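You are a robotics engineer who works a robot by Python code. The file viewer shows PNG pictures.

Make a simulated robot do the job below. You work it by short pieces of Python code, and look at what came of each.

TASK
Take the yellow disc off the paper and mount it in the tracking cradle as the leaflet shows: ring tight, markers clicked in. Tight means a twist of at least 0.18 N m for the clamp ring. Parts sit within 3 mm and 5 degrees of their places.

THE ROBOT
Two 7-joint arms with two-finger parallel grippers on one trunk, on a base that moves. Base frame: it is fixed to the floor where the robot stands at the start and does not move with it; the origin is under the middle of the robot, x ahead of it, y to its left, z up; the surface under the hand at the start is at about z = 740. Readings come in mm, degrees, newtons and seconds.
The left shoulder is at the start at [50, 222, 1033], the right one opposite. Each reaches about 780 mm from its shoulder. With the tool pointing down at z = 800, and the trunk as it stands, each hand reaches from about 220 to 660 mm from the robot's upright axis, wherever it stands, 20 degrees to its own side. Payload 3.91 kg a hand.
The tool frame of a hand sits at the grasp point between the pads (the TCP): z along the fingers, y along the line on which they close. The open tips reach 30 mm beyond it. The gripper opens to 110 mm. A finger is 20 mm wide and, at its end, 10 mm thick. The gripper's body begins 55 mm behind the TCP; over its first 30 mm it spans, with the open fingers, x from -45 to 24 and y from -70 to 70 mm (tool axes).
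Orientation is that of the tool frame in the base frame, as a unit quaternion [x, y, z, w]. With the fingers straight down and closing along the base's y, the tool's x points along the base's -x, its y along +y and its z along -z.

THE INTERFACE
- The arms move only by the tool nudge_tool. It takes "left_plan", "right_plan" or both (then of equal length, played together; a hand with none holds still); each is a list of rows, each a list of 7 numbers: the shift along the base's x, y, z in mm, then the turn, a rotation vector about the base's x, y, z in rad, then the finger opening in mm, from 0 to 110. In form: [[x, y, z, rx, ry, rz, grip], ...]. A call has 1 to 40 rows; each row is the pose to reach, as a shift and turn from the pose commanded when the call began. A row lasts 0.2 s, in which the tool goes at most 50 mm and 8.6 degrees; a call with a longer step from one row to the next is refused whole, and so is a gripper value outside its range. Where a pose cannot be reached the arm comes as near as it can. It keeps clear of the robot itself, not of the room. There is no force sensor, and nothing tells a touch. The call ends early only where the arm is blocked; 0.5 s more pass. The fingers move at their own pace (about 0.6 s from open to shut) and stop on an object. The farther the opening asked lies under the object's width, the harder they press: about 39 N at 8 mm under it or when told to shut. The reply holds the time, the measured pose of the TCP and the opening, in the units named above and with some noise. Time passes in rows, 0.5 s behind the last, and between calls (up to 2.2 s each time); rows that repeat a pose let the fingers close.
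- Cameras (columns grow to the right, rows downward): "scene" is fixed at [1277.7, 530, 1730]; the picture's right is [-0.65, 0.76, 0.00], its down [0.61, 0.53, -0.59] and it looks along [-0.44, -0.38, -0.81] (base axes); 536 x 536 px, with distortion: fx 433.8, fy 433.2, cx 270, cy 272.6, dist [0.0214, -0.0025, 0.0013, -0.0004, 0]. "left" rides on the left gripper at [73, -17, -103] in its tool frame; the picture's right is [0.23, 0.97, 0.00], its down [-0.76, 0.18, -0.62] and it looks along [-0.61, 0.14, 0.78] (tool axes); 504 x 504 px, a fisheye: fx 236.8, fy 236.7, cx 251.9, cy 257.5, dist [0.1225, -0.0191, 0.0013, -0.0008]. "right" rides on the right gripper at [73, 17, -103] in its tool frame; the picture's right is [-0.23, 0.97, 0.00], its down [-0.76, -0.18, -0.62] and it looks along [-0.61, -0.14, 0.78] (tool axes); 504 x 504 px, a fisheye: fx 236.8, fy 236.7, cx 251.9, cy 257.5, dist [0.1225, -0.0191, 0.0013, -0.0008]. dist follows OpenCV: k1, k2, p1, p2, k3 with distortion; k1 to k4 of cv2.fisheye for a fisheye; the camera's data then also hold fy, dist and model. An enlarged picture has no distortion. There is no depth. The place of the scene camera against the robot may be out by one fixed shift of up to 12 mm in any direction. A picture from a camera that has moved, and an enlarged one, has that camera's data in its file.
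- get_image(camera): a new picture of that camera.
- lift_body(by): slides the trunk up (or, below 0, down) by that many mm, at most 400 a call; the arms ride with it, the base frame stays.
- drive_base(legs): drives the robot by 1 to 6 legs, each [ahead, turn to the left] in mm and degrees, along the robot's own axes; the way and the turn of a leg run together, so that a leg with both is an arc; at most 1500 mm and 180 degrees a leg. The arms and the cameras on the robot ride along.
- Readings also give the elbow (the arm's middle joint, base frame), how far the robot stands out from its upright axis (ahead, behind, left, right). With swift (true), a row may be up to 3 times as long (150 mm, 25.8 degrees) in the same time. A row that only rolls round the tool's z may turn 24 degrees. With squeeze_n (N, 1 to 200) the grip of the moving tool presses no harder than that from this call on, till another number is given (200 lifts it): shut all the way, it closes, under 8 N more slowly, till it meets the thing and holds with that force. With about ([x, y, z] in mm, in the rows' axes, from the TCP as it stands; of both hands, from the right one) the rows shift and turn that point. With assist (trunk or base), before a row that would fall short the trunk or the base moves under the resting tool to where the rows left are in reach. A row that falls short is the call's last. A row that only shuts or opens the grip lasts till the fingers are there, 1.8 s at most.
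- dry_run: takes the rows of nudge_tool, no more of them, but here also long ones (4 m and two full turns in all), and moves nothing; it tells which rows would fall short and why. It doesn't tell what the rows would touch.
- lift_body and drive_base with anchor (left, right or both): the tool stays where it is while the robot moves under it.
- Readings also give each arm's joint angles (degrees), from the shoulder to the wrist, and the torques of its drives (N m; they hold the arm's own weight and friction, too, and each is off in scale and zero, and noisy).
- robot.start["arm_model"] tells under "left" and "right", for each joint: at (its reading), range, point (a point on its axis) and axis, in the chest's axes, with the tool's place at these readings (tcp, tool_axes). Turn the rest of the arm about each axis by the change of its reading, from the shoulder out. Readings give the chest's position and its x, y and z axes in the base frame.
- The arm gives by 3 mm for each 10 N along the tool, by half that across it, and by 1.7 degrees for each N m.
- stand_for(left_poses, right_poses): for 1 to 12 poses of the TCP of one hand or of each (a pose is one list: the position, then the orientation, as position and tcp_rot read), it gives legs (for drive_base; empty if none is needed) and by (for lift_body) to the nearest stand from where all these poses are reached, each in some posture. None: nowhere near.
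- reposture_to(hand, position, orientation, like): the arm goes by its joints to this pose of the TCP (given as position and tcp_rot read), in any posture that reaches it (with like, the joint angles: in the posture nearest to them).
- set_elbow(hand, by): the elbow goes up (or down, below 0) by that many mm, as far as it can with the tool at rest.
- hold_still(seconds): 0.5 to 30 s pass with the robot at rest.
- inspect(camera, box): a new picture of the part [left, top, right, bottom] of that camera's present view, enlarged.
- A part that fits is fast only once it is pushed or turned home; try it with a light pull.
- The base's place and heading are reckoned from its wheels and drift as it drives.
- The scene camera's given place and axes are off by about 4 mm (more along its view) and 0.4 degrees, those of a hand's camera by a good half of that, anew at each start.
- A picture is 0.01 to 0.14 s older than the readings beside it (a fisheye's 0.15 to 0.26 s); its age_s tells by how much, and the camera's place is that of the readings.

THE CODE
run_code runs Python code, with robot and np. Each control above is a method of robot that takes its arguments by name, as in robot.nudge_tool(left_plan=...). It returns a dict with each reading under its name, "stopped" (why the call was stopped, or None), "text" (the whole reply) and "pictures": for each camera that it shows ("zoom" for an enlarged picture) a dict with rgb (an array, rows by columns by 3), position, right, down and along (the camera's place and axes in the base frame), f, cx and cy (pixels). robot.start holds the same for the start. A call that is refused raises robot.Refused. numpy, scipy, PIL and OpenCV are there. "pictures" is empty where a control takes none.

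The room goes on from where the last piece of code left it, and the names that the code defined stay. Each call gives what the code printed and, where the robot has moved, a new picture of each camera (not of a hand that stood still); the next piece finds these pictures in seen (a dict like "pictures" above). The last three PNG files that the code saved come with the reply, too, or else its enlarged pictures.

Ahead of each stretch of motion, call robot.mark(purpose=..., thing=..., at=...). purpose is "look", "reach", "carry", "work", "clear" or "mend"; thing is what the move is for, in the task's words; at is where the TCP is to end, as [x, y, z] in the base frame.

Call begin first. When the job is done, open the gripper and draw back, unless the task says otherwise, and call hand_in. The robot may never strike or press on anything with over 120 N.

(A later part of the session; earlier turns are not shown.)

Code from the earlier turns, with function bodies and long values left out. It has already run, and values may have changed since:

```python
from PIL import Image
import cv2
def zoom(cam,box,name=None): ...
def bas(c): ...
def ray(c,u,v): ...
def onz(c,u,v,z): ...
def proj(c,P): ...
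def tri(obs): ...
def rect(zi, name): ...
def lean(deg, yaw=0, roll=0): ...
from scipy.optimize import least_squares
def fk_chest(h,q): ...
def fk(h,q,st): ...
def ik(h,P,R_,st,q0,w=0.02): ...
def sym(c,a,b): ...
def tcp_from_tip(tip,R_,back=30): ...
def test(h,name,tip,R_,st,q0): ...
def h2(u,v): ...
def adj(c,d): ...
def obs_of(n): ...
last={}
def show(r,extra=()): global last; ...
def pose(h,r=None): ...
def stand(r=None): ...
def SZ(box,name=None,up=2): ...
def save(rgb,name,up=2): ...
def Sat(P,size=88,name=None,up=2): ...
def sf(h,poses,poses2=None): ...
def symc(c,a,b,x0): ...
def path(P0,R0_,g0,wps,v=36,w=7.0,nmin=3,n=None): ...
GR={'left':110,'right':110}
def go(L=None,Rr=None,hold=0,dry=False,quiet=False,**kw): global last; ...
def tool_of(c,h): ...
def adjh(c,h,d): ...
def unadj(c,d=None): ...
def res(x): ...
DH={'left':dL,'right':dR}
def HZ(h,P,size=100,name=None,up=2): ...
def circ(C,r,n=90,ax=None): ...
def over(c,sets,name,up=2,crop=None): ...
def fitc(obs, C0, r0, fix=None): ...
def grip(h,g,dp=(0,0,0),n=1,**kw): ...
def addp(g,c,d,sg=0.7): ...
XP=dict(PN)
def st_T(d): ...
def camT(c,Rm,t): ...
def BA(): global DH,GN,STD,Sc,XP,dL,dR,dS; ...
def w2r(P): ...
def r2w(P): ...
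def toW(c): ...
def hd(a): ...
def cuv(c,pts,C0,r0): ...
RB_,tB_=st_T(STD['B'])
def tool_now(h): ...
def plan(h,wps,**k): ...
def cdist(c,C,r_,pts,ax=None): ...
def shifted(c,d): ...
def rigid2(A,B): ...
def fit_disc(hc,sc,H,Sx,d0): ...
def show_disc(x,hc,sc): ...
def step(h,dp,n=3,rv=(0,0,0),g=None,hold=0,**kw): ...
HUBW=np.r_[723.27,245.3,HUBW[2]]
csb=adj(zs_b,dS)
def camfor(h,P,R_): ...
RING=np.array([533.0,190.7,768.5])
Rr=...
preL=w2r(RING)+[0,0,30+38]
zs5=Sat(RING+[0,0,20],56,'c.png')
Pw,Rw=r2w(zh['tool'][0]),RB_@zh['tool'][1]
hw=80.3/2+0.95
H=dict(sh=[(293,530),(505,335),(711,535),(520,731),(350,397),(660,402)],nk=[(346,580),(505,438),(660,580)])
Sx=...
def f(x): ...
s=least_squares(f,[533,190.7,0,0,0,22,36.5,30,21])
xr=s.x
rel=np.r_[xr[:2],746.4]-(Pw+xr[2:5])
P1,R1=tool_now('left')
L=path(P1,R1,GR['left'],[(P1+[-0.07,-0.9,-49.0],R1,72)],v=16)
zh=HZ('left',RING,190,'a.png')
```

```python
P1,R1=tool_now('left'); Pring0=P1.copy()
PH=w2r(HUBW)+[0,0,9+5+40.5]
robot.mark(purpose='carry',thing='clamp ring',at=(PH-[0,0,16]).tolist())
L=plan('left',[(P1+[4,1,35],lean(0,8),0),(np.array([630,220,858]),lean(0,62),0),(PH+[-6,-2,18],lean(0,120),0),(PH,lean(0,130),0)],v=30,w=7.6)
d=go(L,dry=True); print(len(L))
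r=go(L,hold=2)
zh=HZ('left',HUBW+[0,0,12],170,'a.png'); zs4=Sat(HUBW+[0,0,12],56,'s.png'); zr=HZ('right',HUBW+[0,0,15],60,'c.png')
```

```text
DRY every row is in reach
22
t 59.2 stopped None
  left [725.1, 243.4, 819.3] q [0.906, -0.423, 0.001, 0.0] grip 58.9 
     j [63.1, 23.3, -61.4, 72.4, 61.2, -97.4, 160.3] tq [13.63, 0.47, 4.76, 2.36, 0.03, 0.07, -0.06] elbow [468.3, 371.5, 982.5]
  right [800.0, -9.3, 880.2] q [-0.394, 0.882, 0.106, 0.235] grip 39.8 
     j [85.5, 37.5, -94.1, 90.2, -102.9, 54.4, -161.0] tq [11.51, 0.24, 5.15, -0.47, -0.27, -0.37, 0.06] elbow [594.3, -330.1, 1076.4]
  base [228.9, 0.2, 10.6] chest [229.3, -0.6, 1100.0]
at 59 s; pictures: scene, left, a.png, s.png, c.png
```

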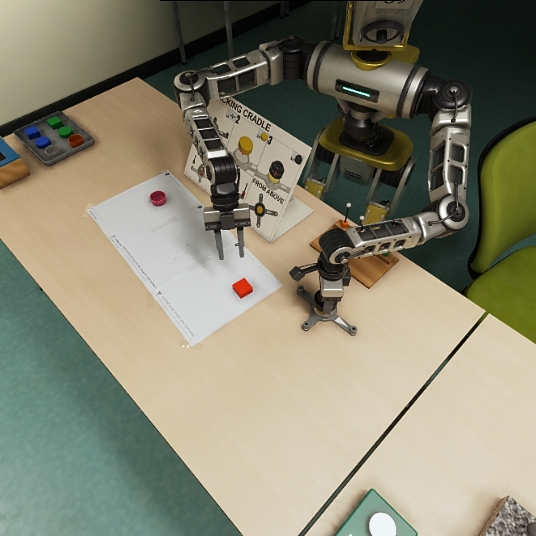

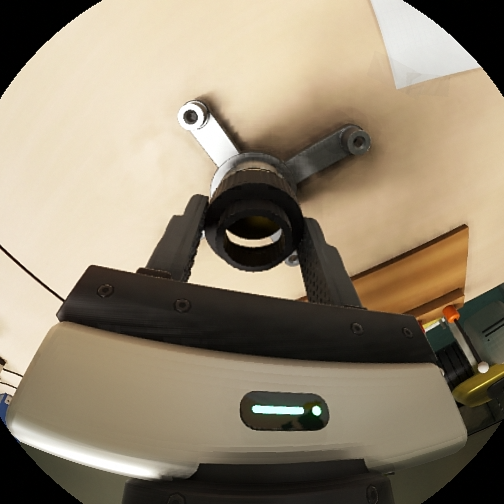

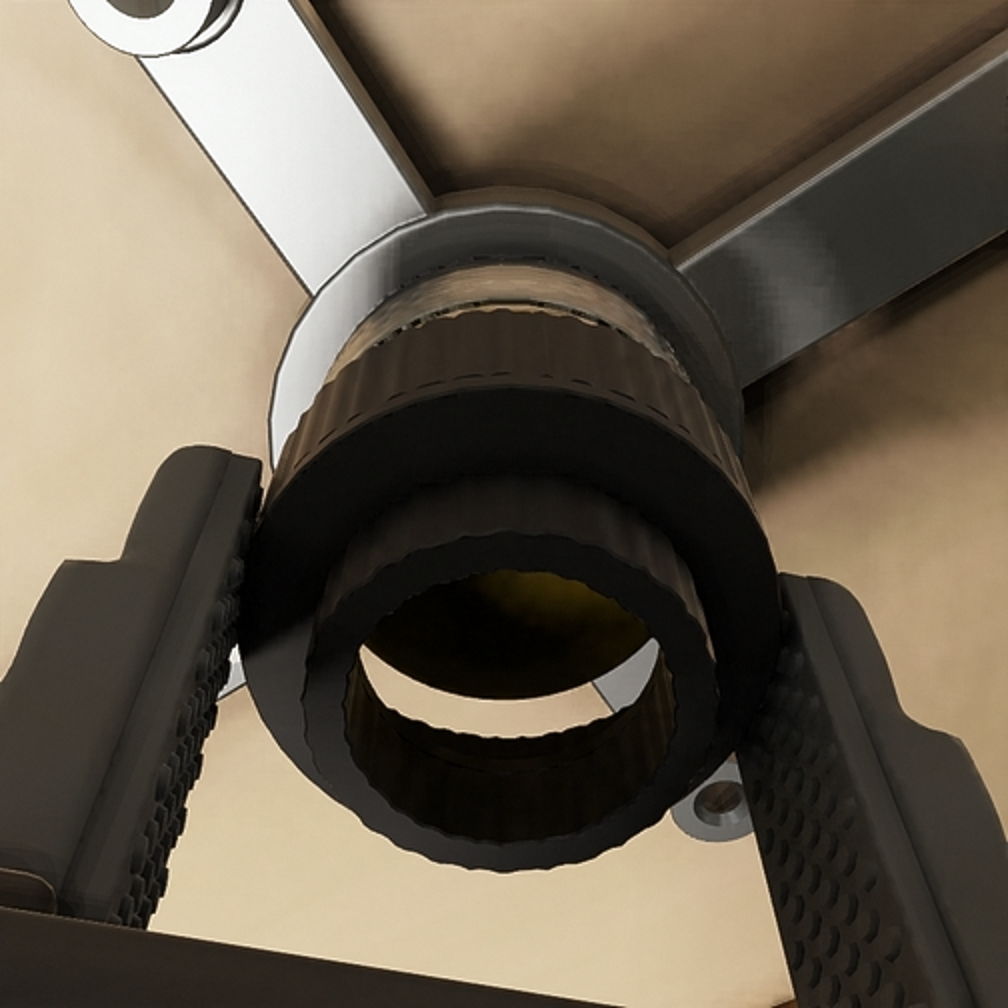

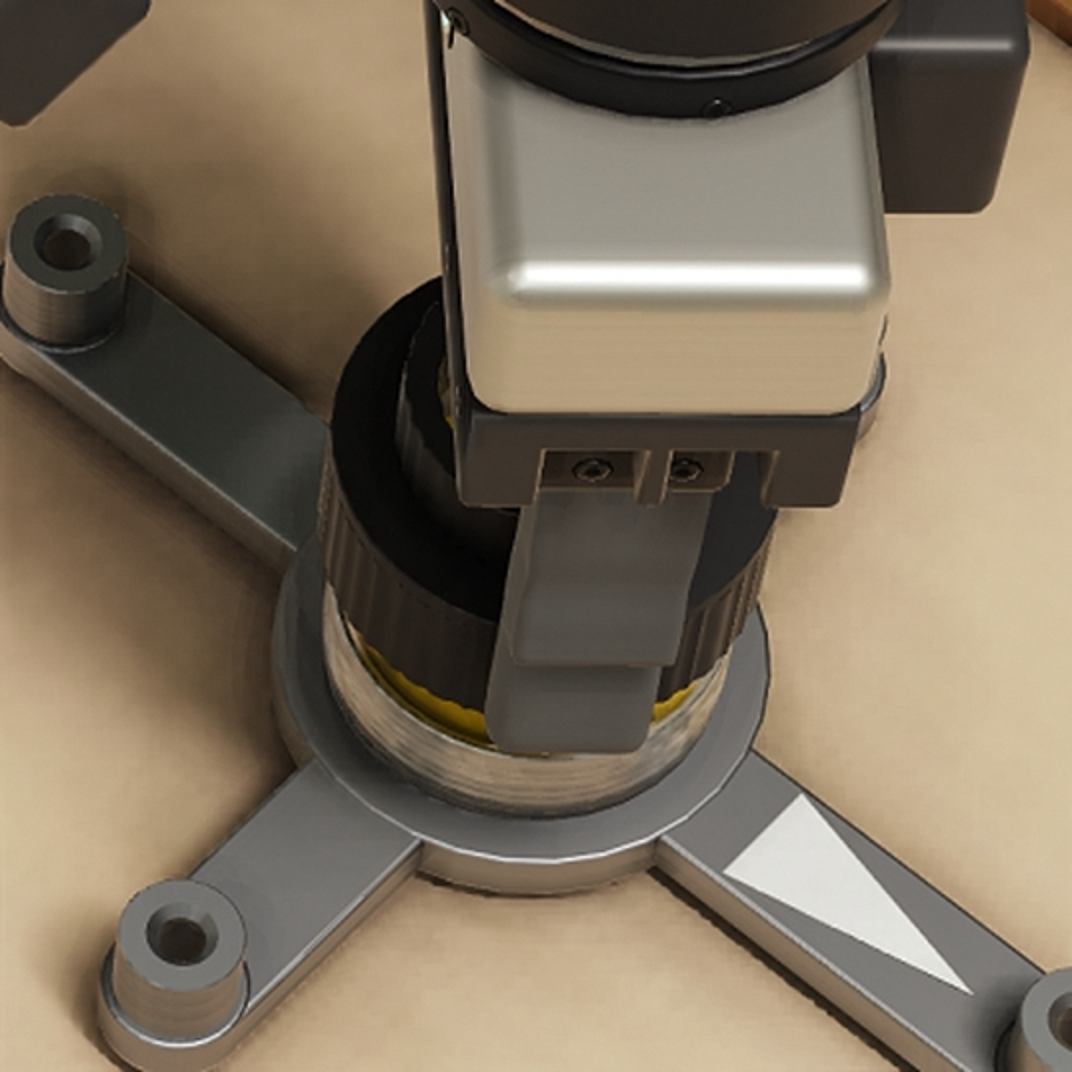

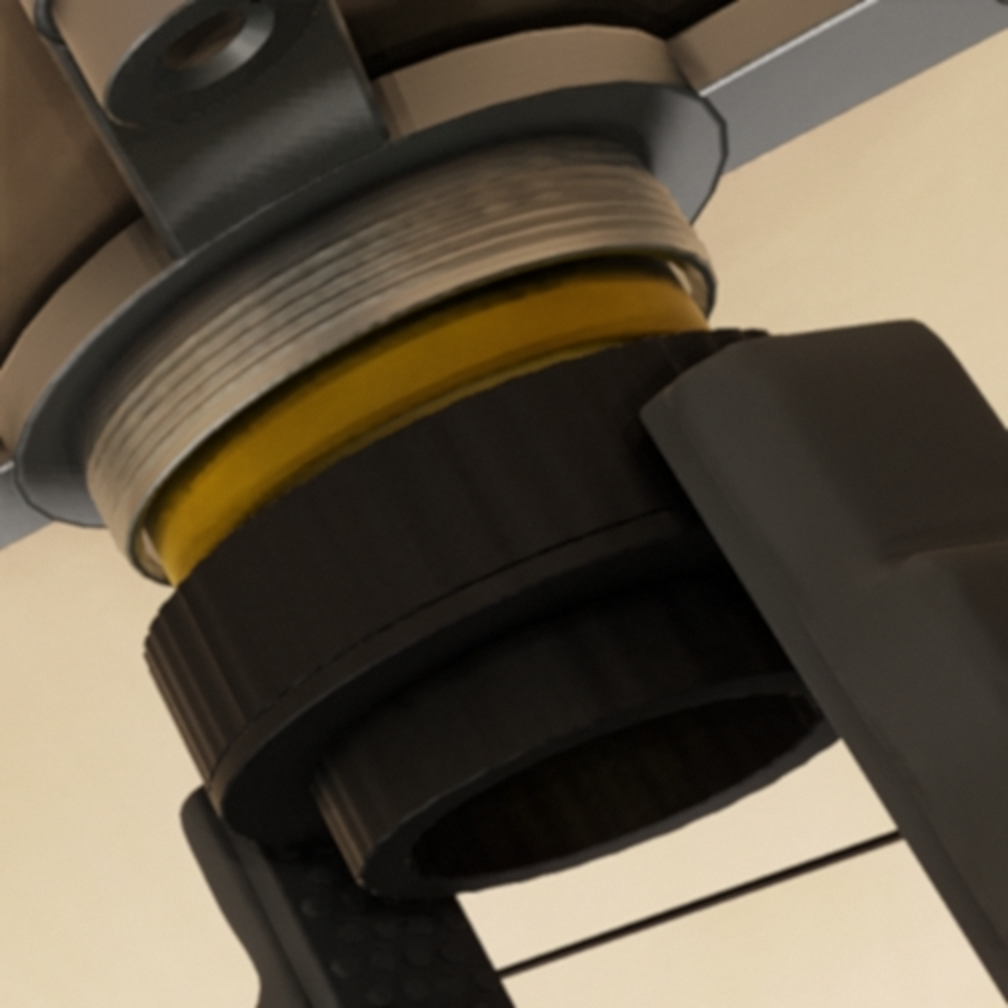

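```python
def fit_ring(views,d0):
    n=len(views)
    def model(x):
        hub=np.r_[x[:2],HUBW[2]]; D=hub+x[2:5]; ax=np.r_[x[5:7]/57.3,1]; ax/=np.linalg.norm(ax); hs,hn,rs,rn=x[7:11]
        return dict(fl=(hub-[0,0,15.9],33.65,None),rim=(hub,27.25,None),dt=(hub+[0,0,9],24.6,None),bot=(D,rs,ax),sh=(D+ax*hs,rs,ax),nk=(D+ax*hn,rn,ax))
    def cams(x): return [c if i==0 else shifted(c,x[8+3*i:11+3*i]) for i,(c,_) in enumerate(views)]
    def f(x):
        M=model(x); r=[]
        for c,(_,O) in zip(cams(x),views):
            for k,pts in O.items(): r+=list(np.array(cdist(c,M[k][0],M[k][1],pts,M[k][2]))*(0.4 if k=='dt' else 1))
        return np.r_[r,x[11:]/3,x[5:7]/1.0,(x[7:11]-[21.5,35.5,29.9,21.3])/[0.4,0.4,0.2,0.2]]
    s=least_squares(f,np.r_[HUBW[:2],d0,0,0,21.5,35.5,29.9,21.3,np.zeros(3*(n-1))]); x=s.x
    print('hub',x[:2],'ring bottom from rim centre',x[2:5],'tilt',x[5:7],'dims',x[7:11],'shifts',x[11:],'rms',np.sqrt(np.mean(s.fun**2)).round(2))
    M=model(x)
    for c,nm_ in zip(cams(x),('s.png','a.png','c.png')): over(c,[circ(a,b,ax=c_) for a,b,c_ in M.values()],nm_)
    return x
V=[(zs4,dict(fl=[(274,640),(330,777),(520,861),(700,812),(770,680)],sh=[(331,440),(400,300),(400,570),(480,617),(740,570),(777,510)],bot=[(365,645),(440,698),(690,683)])),
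   (zh,dict(fl=[(270,430),(310,300),(425,215),(510,206),(600,222),(680,272),(743,420)],dt=[(505,699),(400,674),(600,682)],sh=[(515,387),(240,640),(780,600),(330,445),(700,455),(290,765)],bot=[(510,309),(380,345),(640,345)],nk=[(302,700),(719,700),(510,533),(510,871)])),
   (zr,dict(fl=[(16,480),(100,330),(300,195),(500,104),(650,82),(726,140),(60,520)],rim=[(135,570),(200,437),(400,305),(600,247),(714,290)],bot=[(146,650),(250,520),(400,428),(550,364),(700,331)],sh=[(216,810),(300,712),(450,615),(650,530)],nk=[(362,878),(500,775),(700,690),(600,853),(420,897)]))]
xr=fit_ring(V,[0,0,13])
Pw=r2w(zh['tool'][0])+xr[11:14]; print('ring bottom from TCP',np.r_[xr[:2],HUBW[2]]+xr[2:5]-Pw, zh['tool'][1][:,2]*57.3)
```

```text
hub [723.07 245.69] ring bottom from rim centre [ 0.37 -0.5  14.38] tilt [-0.41  0.61] dims [21.92 35.66 29.86 21.18] shifts [ 0.34 -0.19 -0.51  0.87  1.05  0.68] rms 1.27
ring bottom from TCP [  0.27  -0.24 -39.38] [ -0.06   0.02 -57.3 ]
at 59 s; pictures: s.png, a.png, c.png
```

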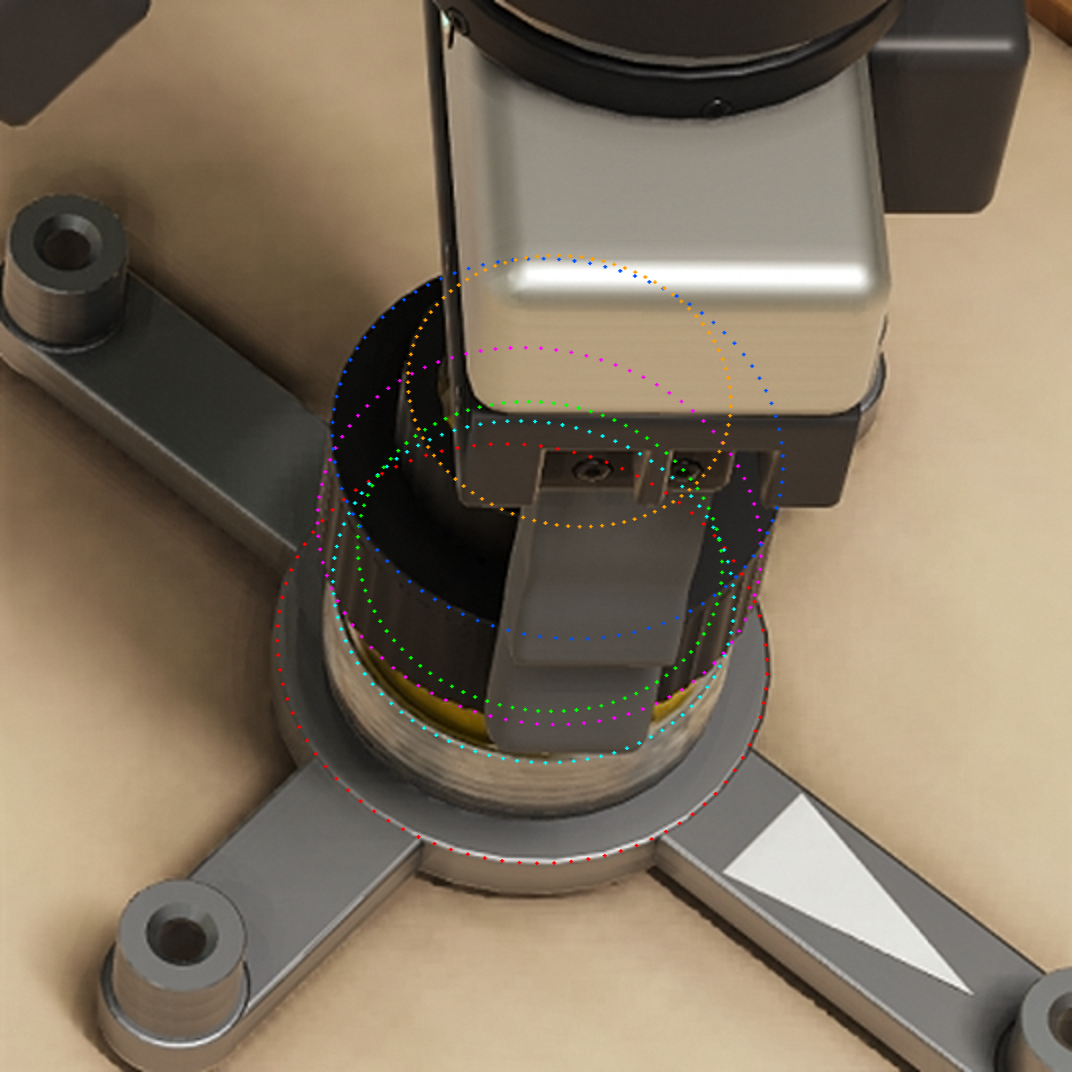

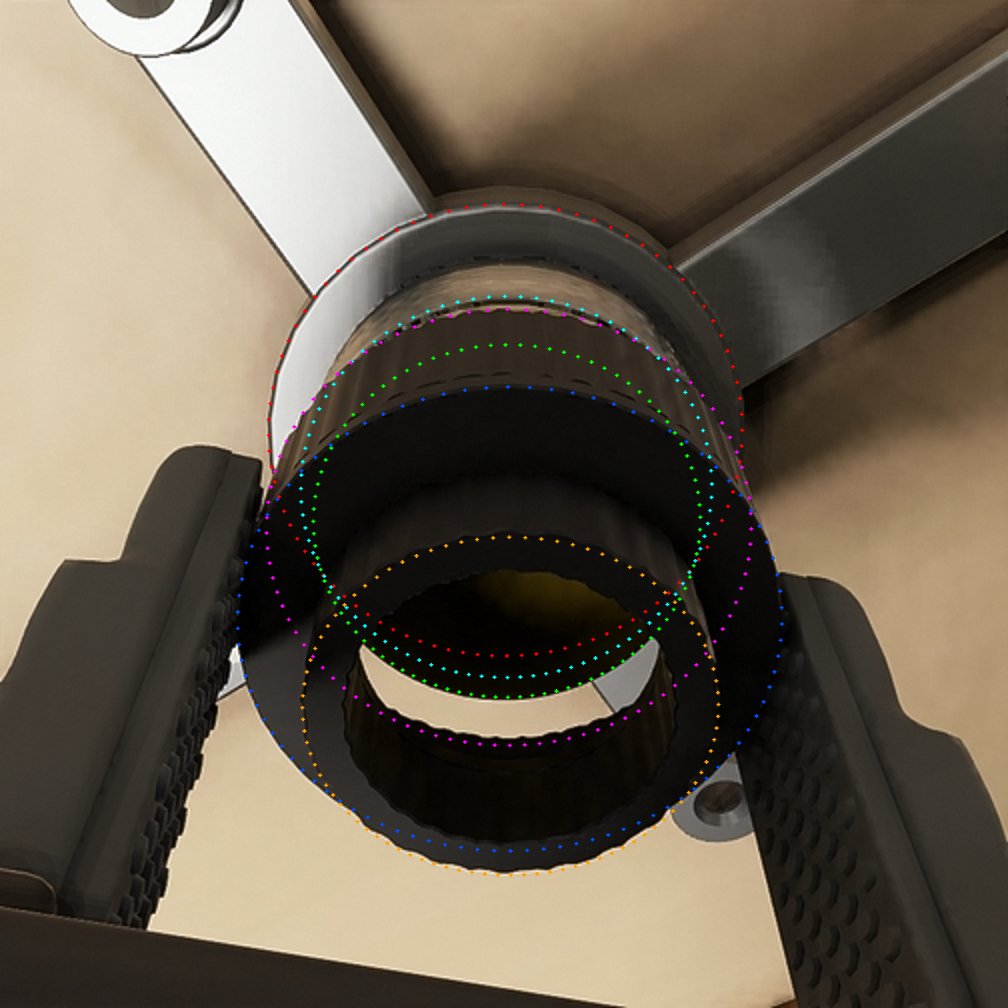

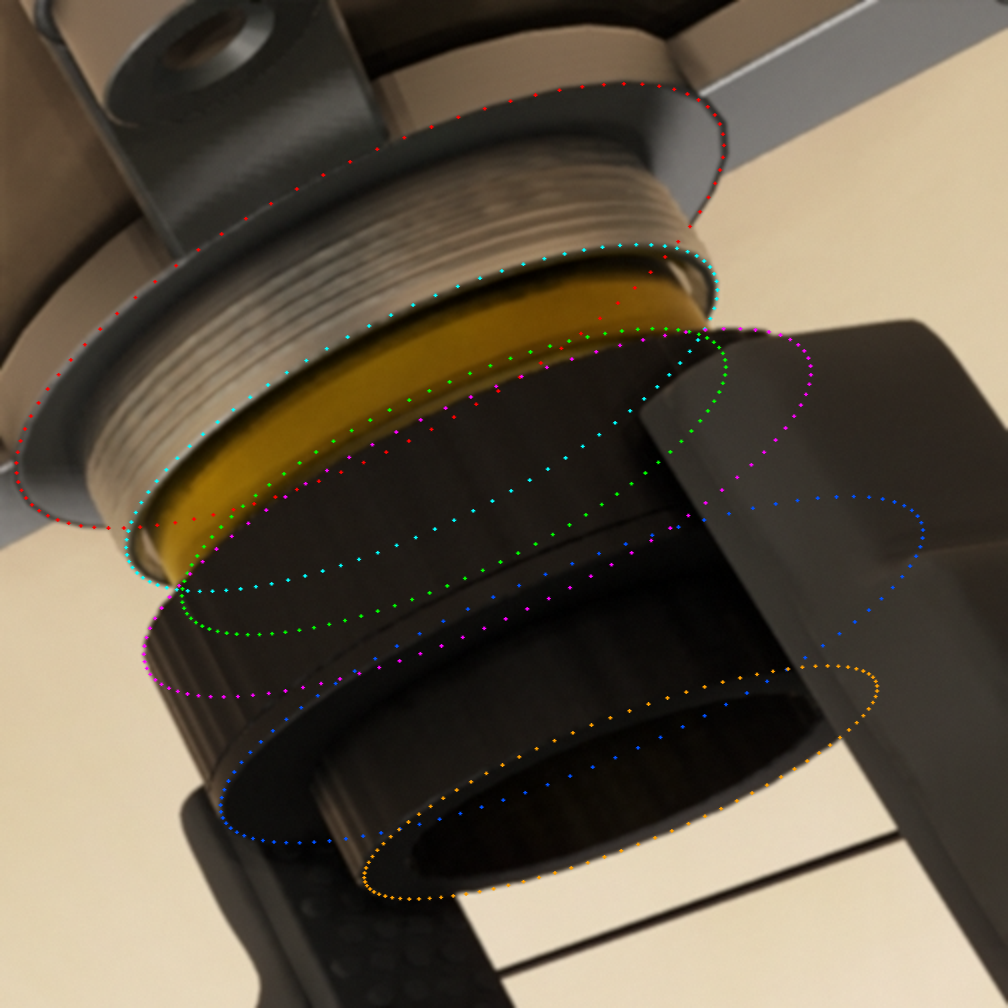

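```python
from scipy.ndimage import map_coordinates, gaussian_filter1d
HUBW=np.r_[723.15,245.5,HUBW[2]]
zr_ref=shifted(zr,xr[14:17])
def rview(name=None):
    z=zoom('right',RBOX); c=dict(zr_ref); c['rgb']=z['rgb']; c['cx'],c['cy'],c['f']=z['cx'],z['cy'],z['f']
    if name: save(z['rgb'],name)
    return c
c_=toW(adjh(robot.get_image(camera='right')['pictures']['right'],'right',DH['right'])); u,v=proj(c_,HUBW+[0,0,5])[0]; RBOX=[u-32,v-32,u+32,v+32]
def ring_h(c):
    g=c['rgb'].astype(float).mean(2); az=np.degrees(np.arctan2(*(np.array(c['position'])-HUBW)[[1,0]])); zz=np.arange(-17,20,0.05); out=[]
    for da in (-35,-20,-5,10,25):
        uv=proj(c,HUBW+hd(az+da)*29.9+np.outer(zz,[0,0,1])); I=gaussian_filter1d(map_coordinates(g,[uv[:,1],uv[:,0]],order=1),3); out.append(zz[np.argmin(np.gradient(I))])
    return np.round(out,2)
print(ring_h(rview()))
r=step('left',(-0.3,0.4,-17.5),n=7,hold=3)
c=rview('c.png'); print(ring_h(c)); zs4=Sat(HUBW+[0,0,12],56,'s.png')
```

```text
[1.85 1.6  2.1  2.1  2.3 ]
t 61.3 stopped None
  left [724.6, 244.6, 803.3] q [0.906, -0.423, 0.001, 0.0] grip 58.9 
     j [61.5, 23.1, -61.9, 71.3, 60.2, -95.5, 159.6] tq [14.72, 0.54, 5.03, 2.23, -0.19, -0.03, 0.03] elbow [467.9, 372.3, 975.0]
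  right [800.1, -9.3, 880.2] q [-0.394, 0.882, 0.106, 0.235] grip 39.8 
     j [85.5, 37.5, -94.1, 90.2, -102.9, 54.4, -161.0] tq [11.76, 0.54, 5.17, -0.28, -0.27, -0.37, 0.07] elbow [594.3, -330.1, 1076.4]
  base [228.9, 0.2, 10.6] chest [229.4, -0.6, 1100.0]
[-3.65 -3.6  -3.45 -3.3  -3.25]
at 61 s; pictures: scene, left, c.png, s.png
```

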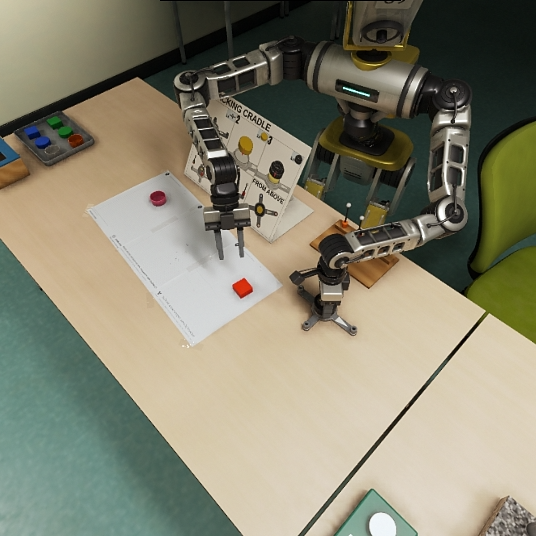

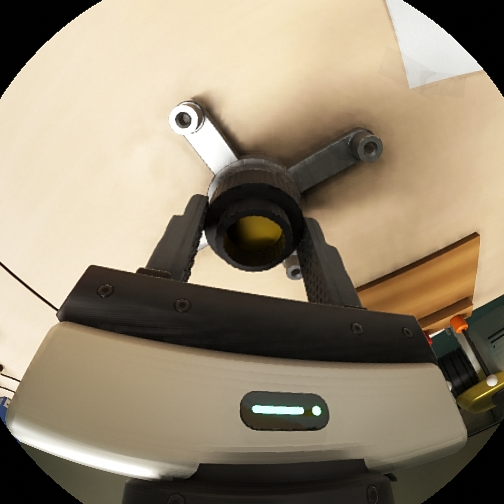

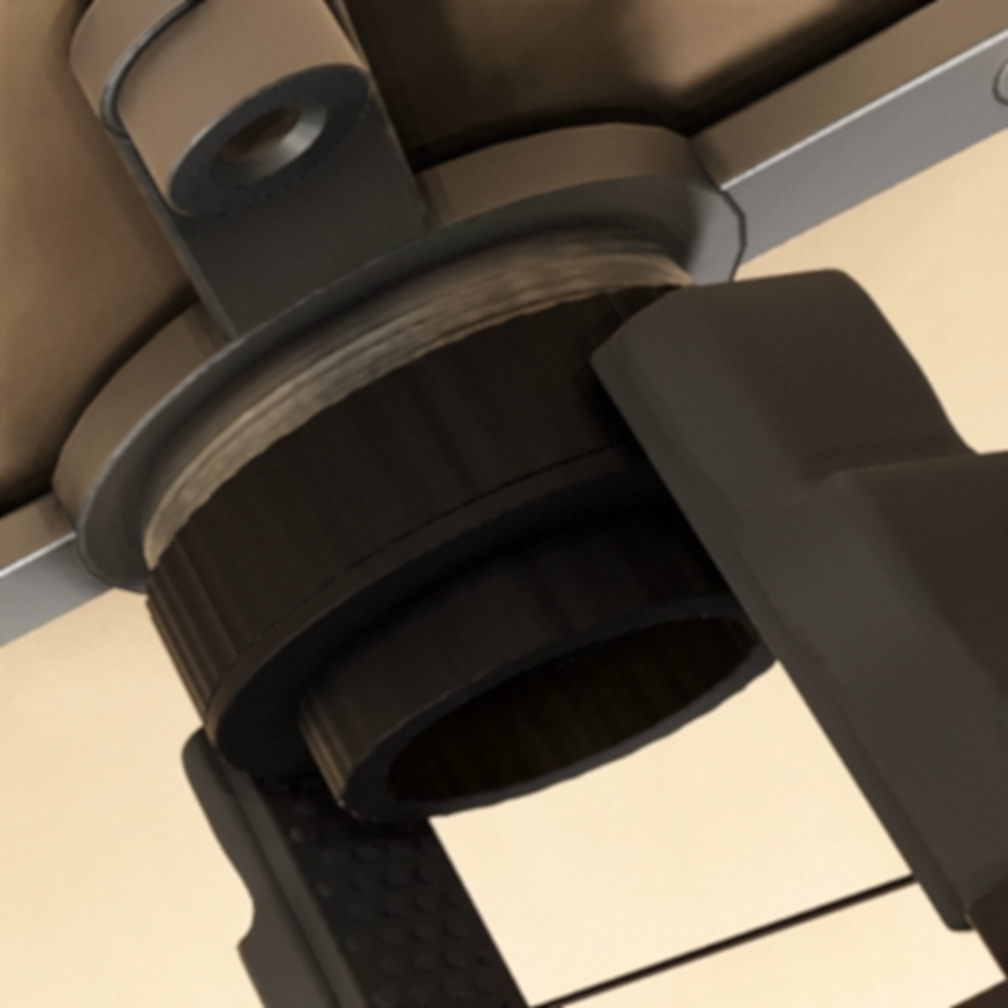

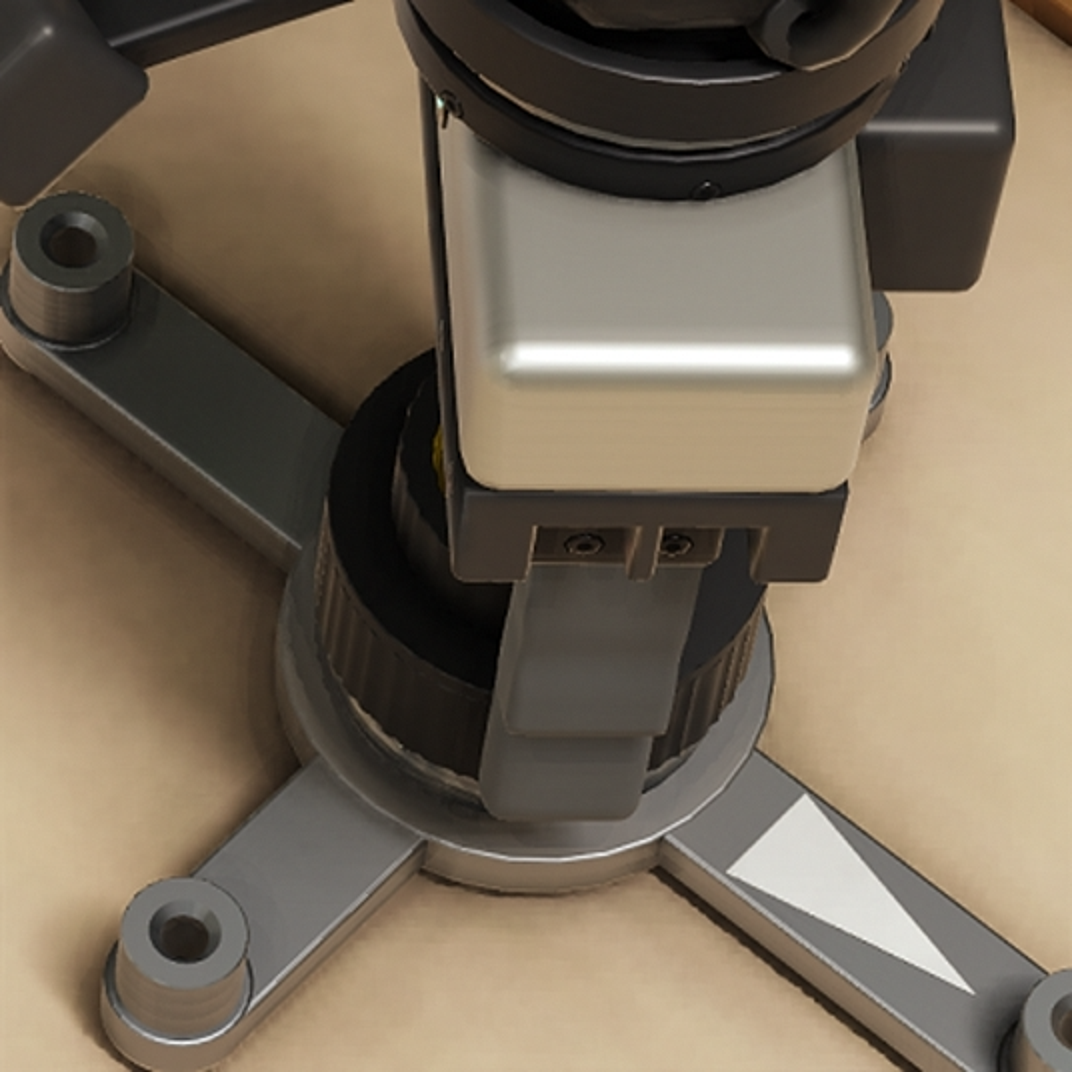

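```python
robot.mark(purpose='work',thing='clamp ring',at=[724.6,244.6,795])
cz=-3.3
for k in range(3):
    r=step('left',(0,0,-3.5),n=2,hold=3,quiet=True); cz-=3.5
    hz=ring_h(rview('c.png')); print(cz,hz,r['left_position'],r['left_joint torques'])
    if hz.mean()-cz>1.2: break
```

```text
-6.8 [-3.6  -3.65 -3.65 -3.55 -3.5 ] [724.6, 244.6, 803.3] [12.51, 0.24, 4.03, 1.75, -0.13, 0.31, 0.01]
at 62 s; pictures: scene, c.png
```

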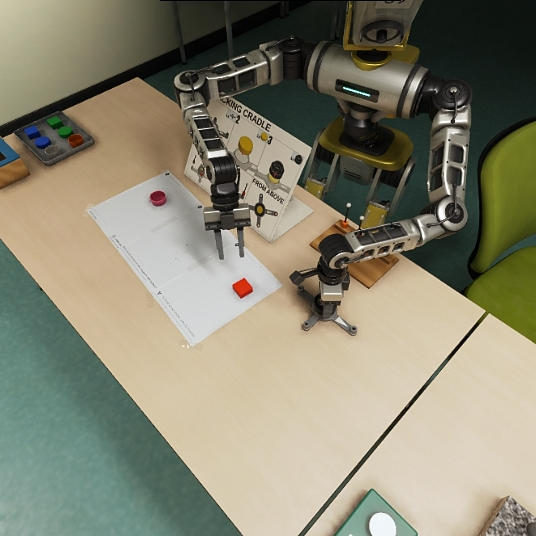

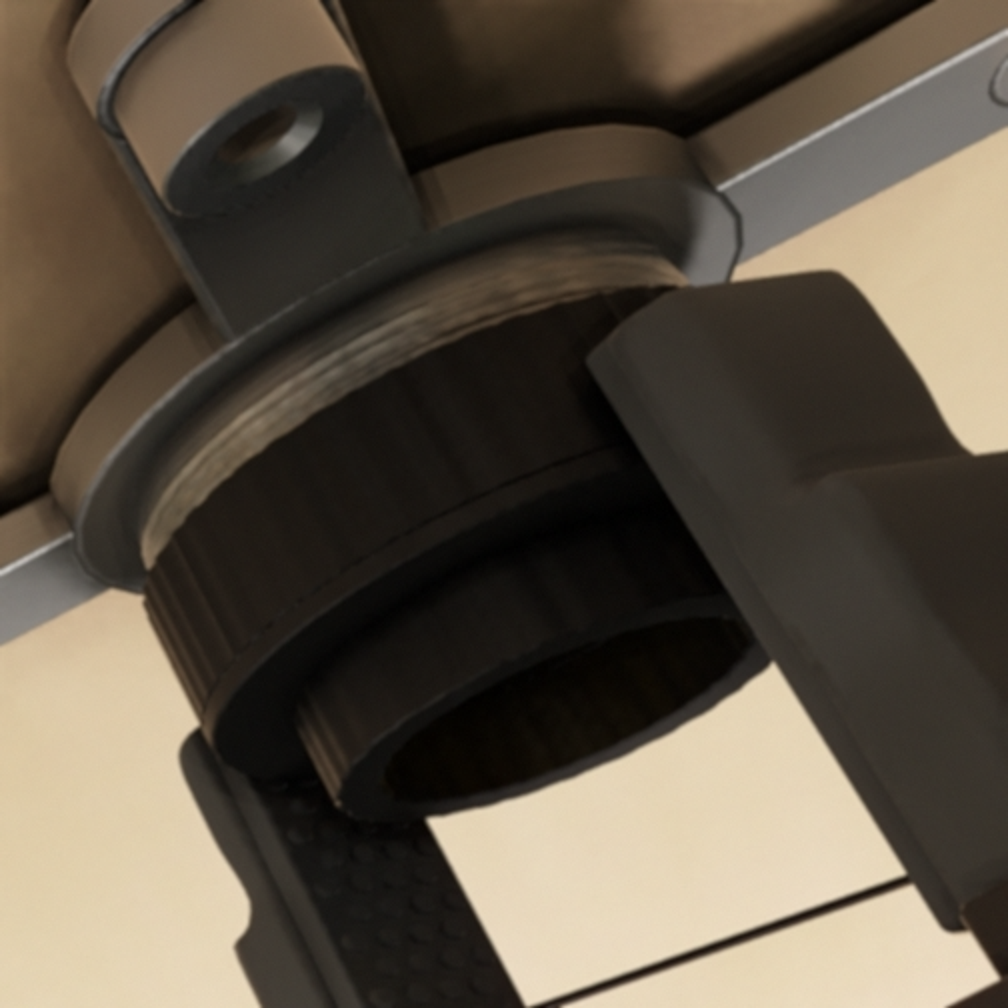

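```python
def roll(deg,dz=0,g=None,stepmax=20,hold=0,ramp=True,**kw):
    n=int(np.ceil(abs(deg)/stepmax))+(1 if ramp else 0); k=np.arange(1,n+1); vel=np.minimum(1,np.minimum(k,n+1-k)/2) if ramp and n>2 else np.ones(n); s_=np.cumsum(vel)/vel.sum()
    g=GR['left'] if g is None else g
    return go([[0.,0.,float(dz*a),0.,0.,float(np.radians(deg*a)),float(g)] for a in s_],hold=hold,**kw)
def sock_px():
    z=Sat(HUBW,88); return z
ref_s=sock_px()
def cradle_turn(z):
    # match the red socket's patch against the reference picture
    out=[]
    for k in ('wr','wo'):
        u,v=np.round(proj(ref_s,XP[k])[0]).astype(int); T=cv2.cvtColor(ref_s['rgb'][v-17:v+18,u-17:u+18],cv2.COLOR_RGB2GRAY); I=cv2.cvtColor(z['rgb'],cv2.COLOR_RGB2GRAY)
        m=cv2.matchTemplate(I,T,cv2.TM_CCOEFF_NORMED); y0,x0=max(0,v-17-60),max(0,u-17-60); sub=m[y0:y0+121,x0:x0+121]; j,i=np.unravel_index(sub.argmax(),sub.shape)
        out.append((onz(z,x0+i+17,y0+j+17,762)-onz(ref_s,u,v,762))[:2].round(1).tolist()+[round(float(sub.max()),2)])
    return out
def report(tag=''):
    hz=ring_h(rview('c.png')); z=sock_px(); save(z['rgb'],'s.png',1.5)
    print(tag,'ring',hz,hz.mean().round(2),'sockets moved',cradle_turn(z),'j7',last['left_joint angles'][6],'tq',last['left_joint torques'],'pos',last['left_position'],last['left_grip_width']); return hz.mean()
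r=roll(-120,hold=2,quiet=True); report()
```

```text
ring [-5.05 -5.35 -4.45 -4.2  -4.45] -4.7 sockets moved [[0.0, 0.0, 1.0], [0.0, 0.0, 1.0]] j7 42.8 tq [12.74, 0.24, 4.27, 1.14, -0.18, 0.36, -0.01] pos [722.9, 244.8, 801.3] 58.9
at 64 s; pictures: scene, left, c.png, s.png
```

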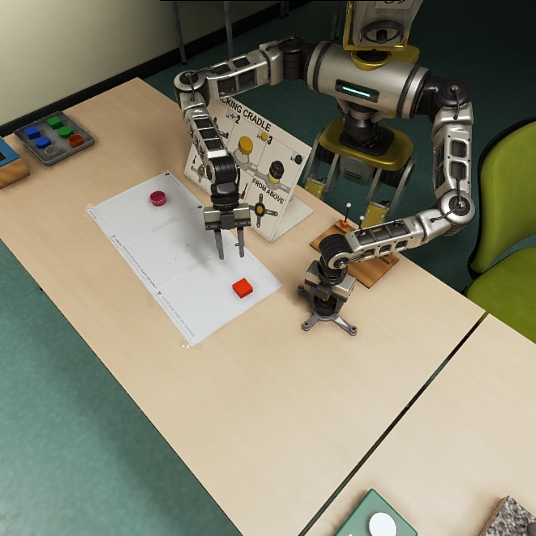

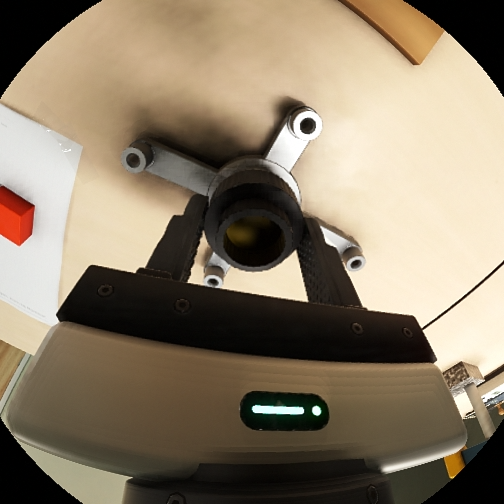

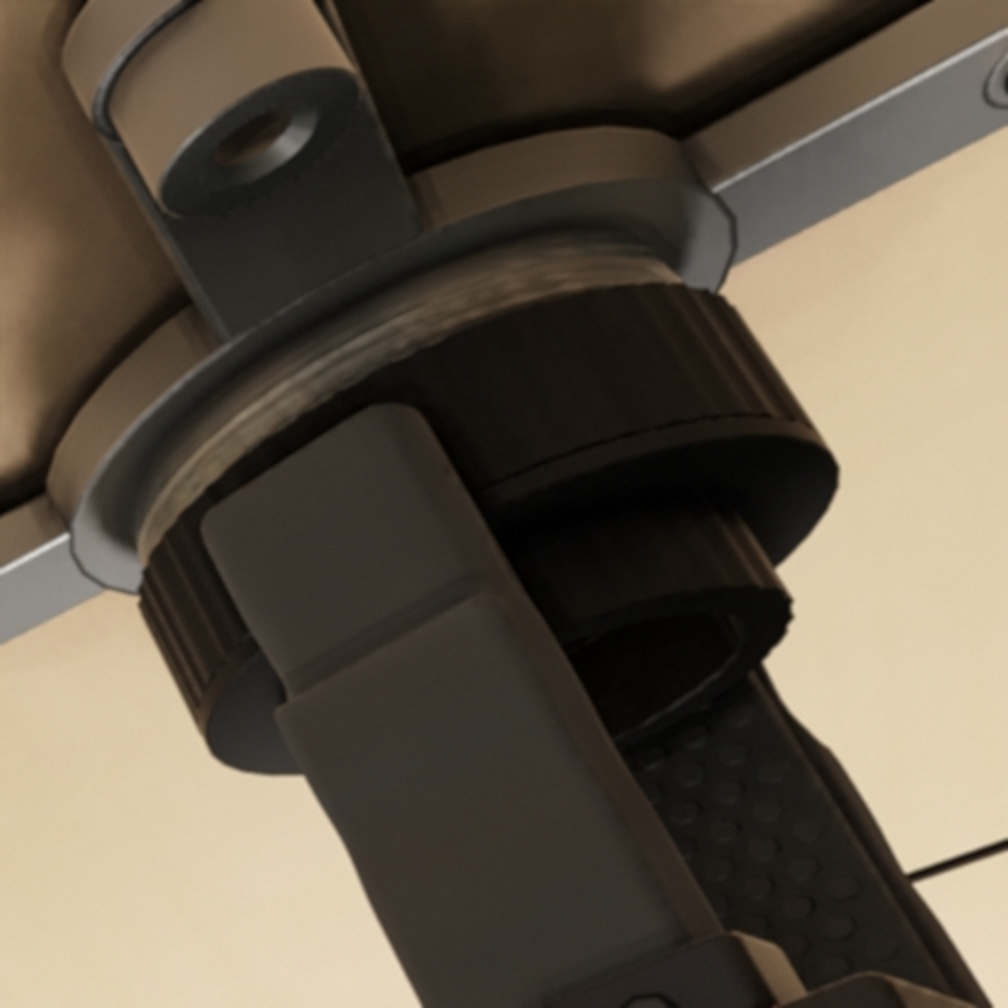

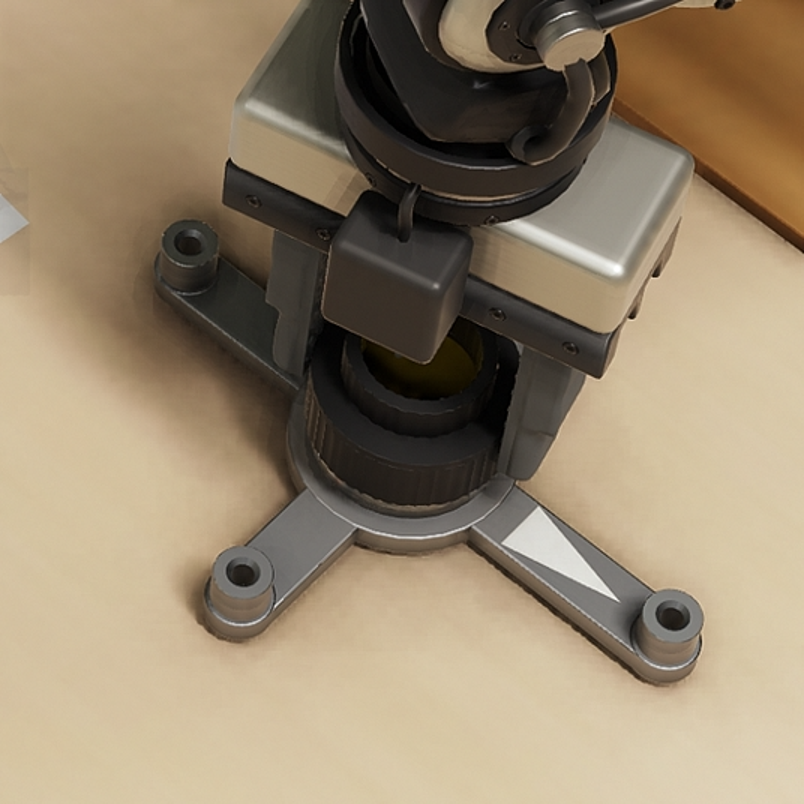

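```python
r=roll(-205,hold=1,stepmax=22,quiet=True); report()
```

```text
ring [-5.3  -5.35 -5.3  -5.3  -5.3 ] -5.31 sockets moved [[0.0, 0.0, 1.0], [0.0, 0.0, 1.0]] j7 -160.8 tq [14.06, 0.44, 4.92, -0.31, -0.42, 0.38, -0.06] pos [723.9, 243.0, 799.9] 58.9
at 67 s; pictures: scene, left, c.png, s.png
```

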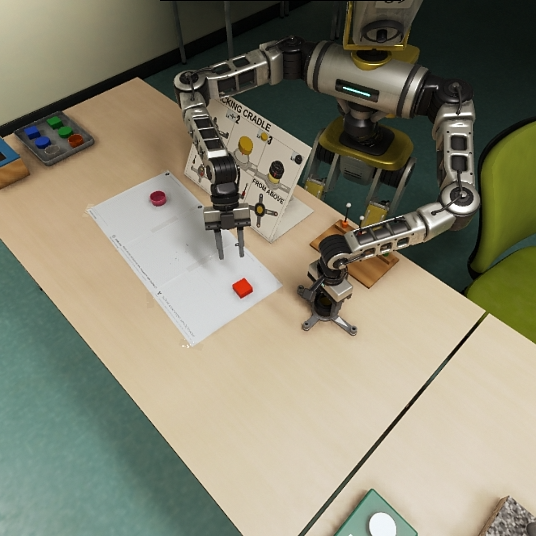

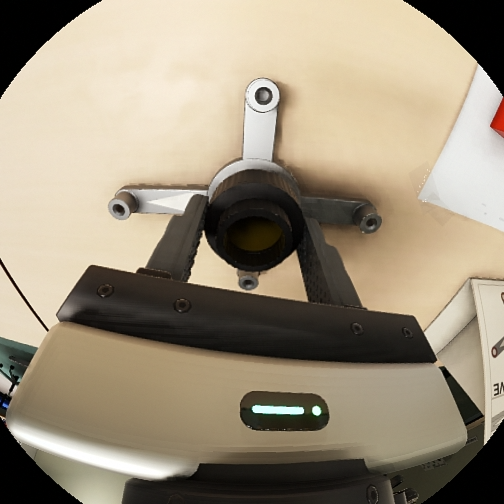

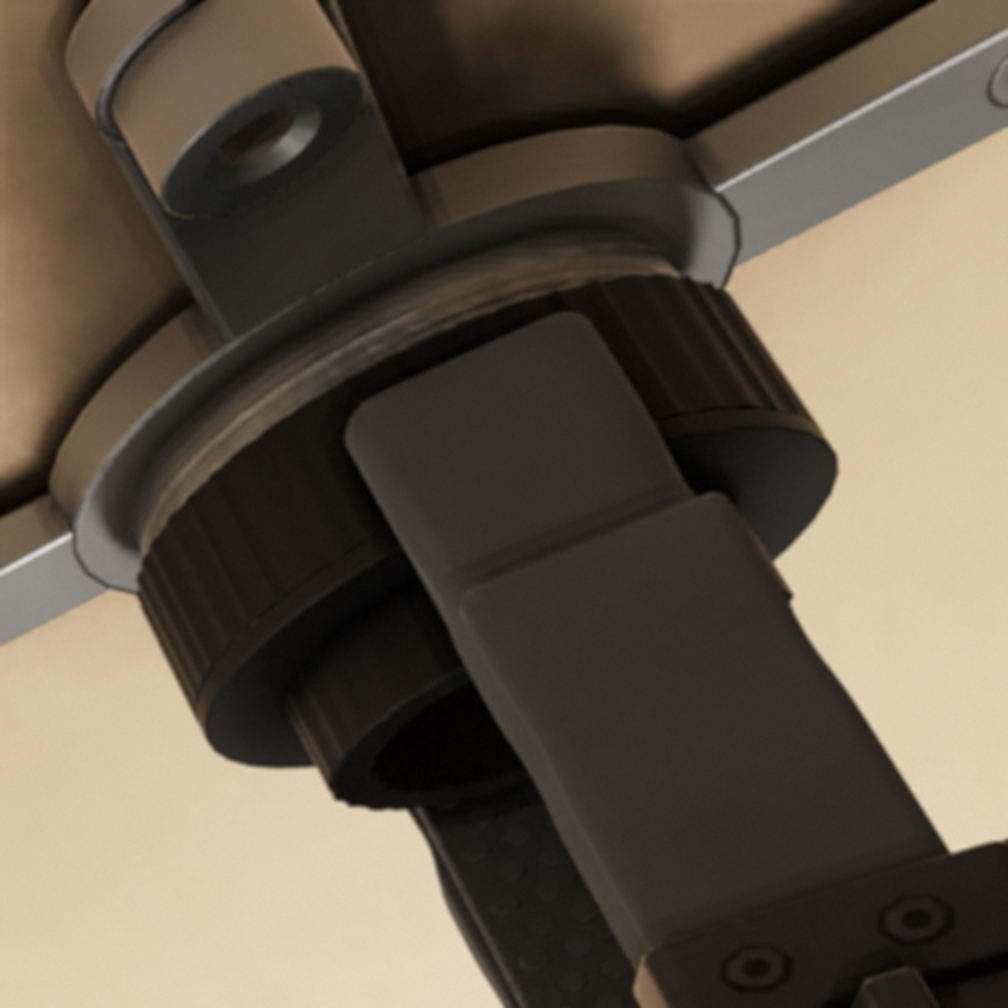

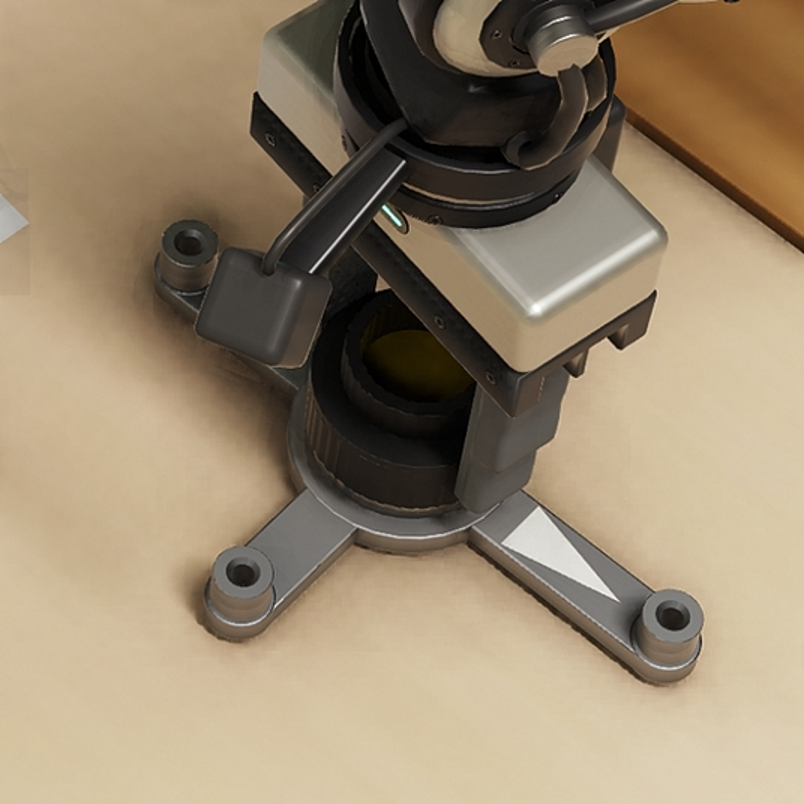

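```python
C=np.array([532.18,190.31,746.4])
g=dict(zs5); g['rgb']=np.clip((zs5['rgb']/255.)**0.5*330,0,255).astype(np.uint8)
im=over(g,[circ(C+[0,0,35.5],17.0,40),circ(C+[0,0,22],17.0,40),circ(C+[0,0,18],17.0,40),circ(C+[0,0,15],17.0,40)],'a.png',up=3,crop=(540,660,1100,1080))
Image.fromarray(im).resize((1120,840),Image.BICUBIC).save('a.png')
az=np.degrees(np.arctan2(*(np.array(zs5['position'])-C)[[1,0]])); zz=np.arange(8,38,0.5)
for cam in (zs5,csb):
  for da in (-20,0,20):
    uv=proj(cam,C+hd(az+180+da)*17+np.outer(zz,[0,0,1])); print(da,map_coordinates(cam['rgb'][...,0].astype(float),[uv[:,1],uv[:,0]],order=1).round().astype(int).tolist())
z=HZ('left',HUBW+[0,0,20],110); save(np.clip((z['rgb']/255.)**0.5*300,0,255).astype(np.uint8),'c.png')
```

```text
-20 [15, 15, 15, 15, 14, 14, 14, 15, 15, 14, 10, 4, 2, 3, 2, 3, 3, 2, 2, 3, 3, 5, 5, 6, 6, 5, 4, 5, 11, 11, 5, 3, 4, 4, 4, 4, 4, 5, 5, 6, 5, 6, 6, 5, 5, 5, 6, 6, 5, 7, 7, 7, 7, 6, 13, 21, 15, 12, 12, 12]
0 [16, 16, 16, 16, 15, 14, 14, 15, 14, 10, 4, 3, 4, 3, 3, 3, 5, 4, 4, 3, 4, 5, 5, 5, 5, 5, 4, 4, 17, 16, 7, 5, 4, 4, 5, 6, 5, 5, 4, 6, 4, 4, 4, 5, 5, 4, 5, 5, 6, 5, 6, 6, 6, 4, 13, 19, 12, 10, 12, 11]
20 [14, 15, 14, 15, 16, 16, 15, 16, 16, 18, 13, 3, 2, 2, 2, 3, 3, 3, 3, 2, 3, 4, 4, 4, 5, 5, 4, 3, 2, 3, 3, 2, 2, 4, 4, 3, 3, 3, 3, 2, 2, 4, 4, 4, 4, 4, 4, 5, 4, 5, 5, 5, 4, 5, 13, 17, 12, 11, 11, 12]
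-20 [14, 12, 12, 12, 12, 13, 13, 13, 13, 14, 9, 5, 4, 4, 3, 2, 2, 2, 3, 3, 2, 2, 3, 6, 9, 9, 6, 12, 22, 31, 19, 7, 10, 11, 9, 10, 10, 10, 10, 9, 9, 10, 11, 11, 11, 12, 12, 13, 13, 12, 13, 14, 8, 14, 31, 51, 47, 34, 36, 37]
0 [23, 21, 20, 18, 16, 16, 16, 15, 14, 13, 5, 2, 3, 3, 3, 4, 3, 3, 2, 3, 4, 2, 3, 6, 10, 10, 6, 13, 25, 45, 26, 6, 11, 12, 12, 12, 11, 11, 11, 11, 12, 11, 11, 11, 12, 13, 13, 13, 14, 15, 16, 16, 11, 17, 30, 49, 45, 33, 36, 37]
20 [75, 68, 61, 52, 43, 37, 33, 32, 31, 30, 22, 13, 4, 3, 4, 4, 4, 4, 3, 3, 3, 3, 4, 7, 11, 12, 7, 17, 27, 27, 16, 5, 11, 12, 11, 10, 9, 9, 9, 10, 11, 11, 11, 11, 11, 10, 10, 11, 13, 13, 14, 13, 9, 17, 36, 43, 41, 33, 35, 36]
at 67 s; pictures: a.png, c.png
```

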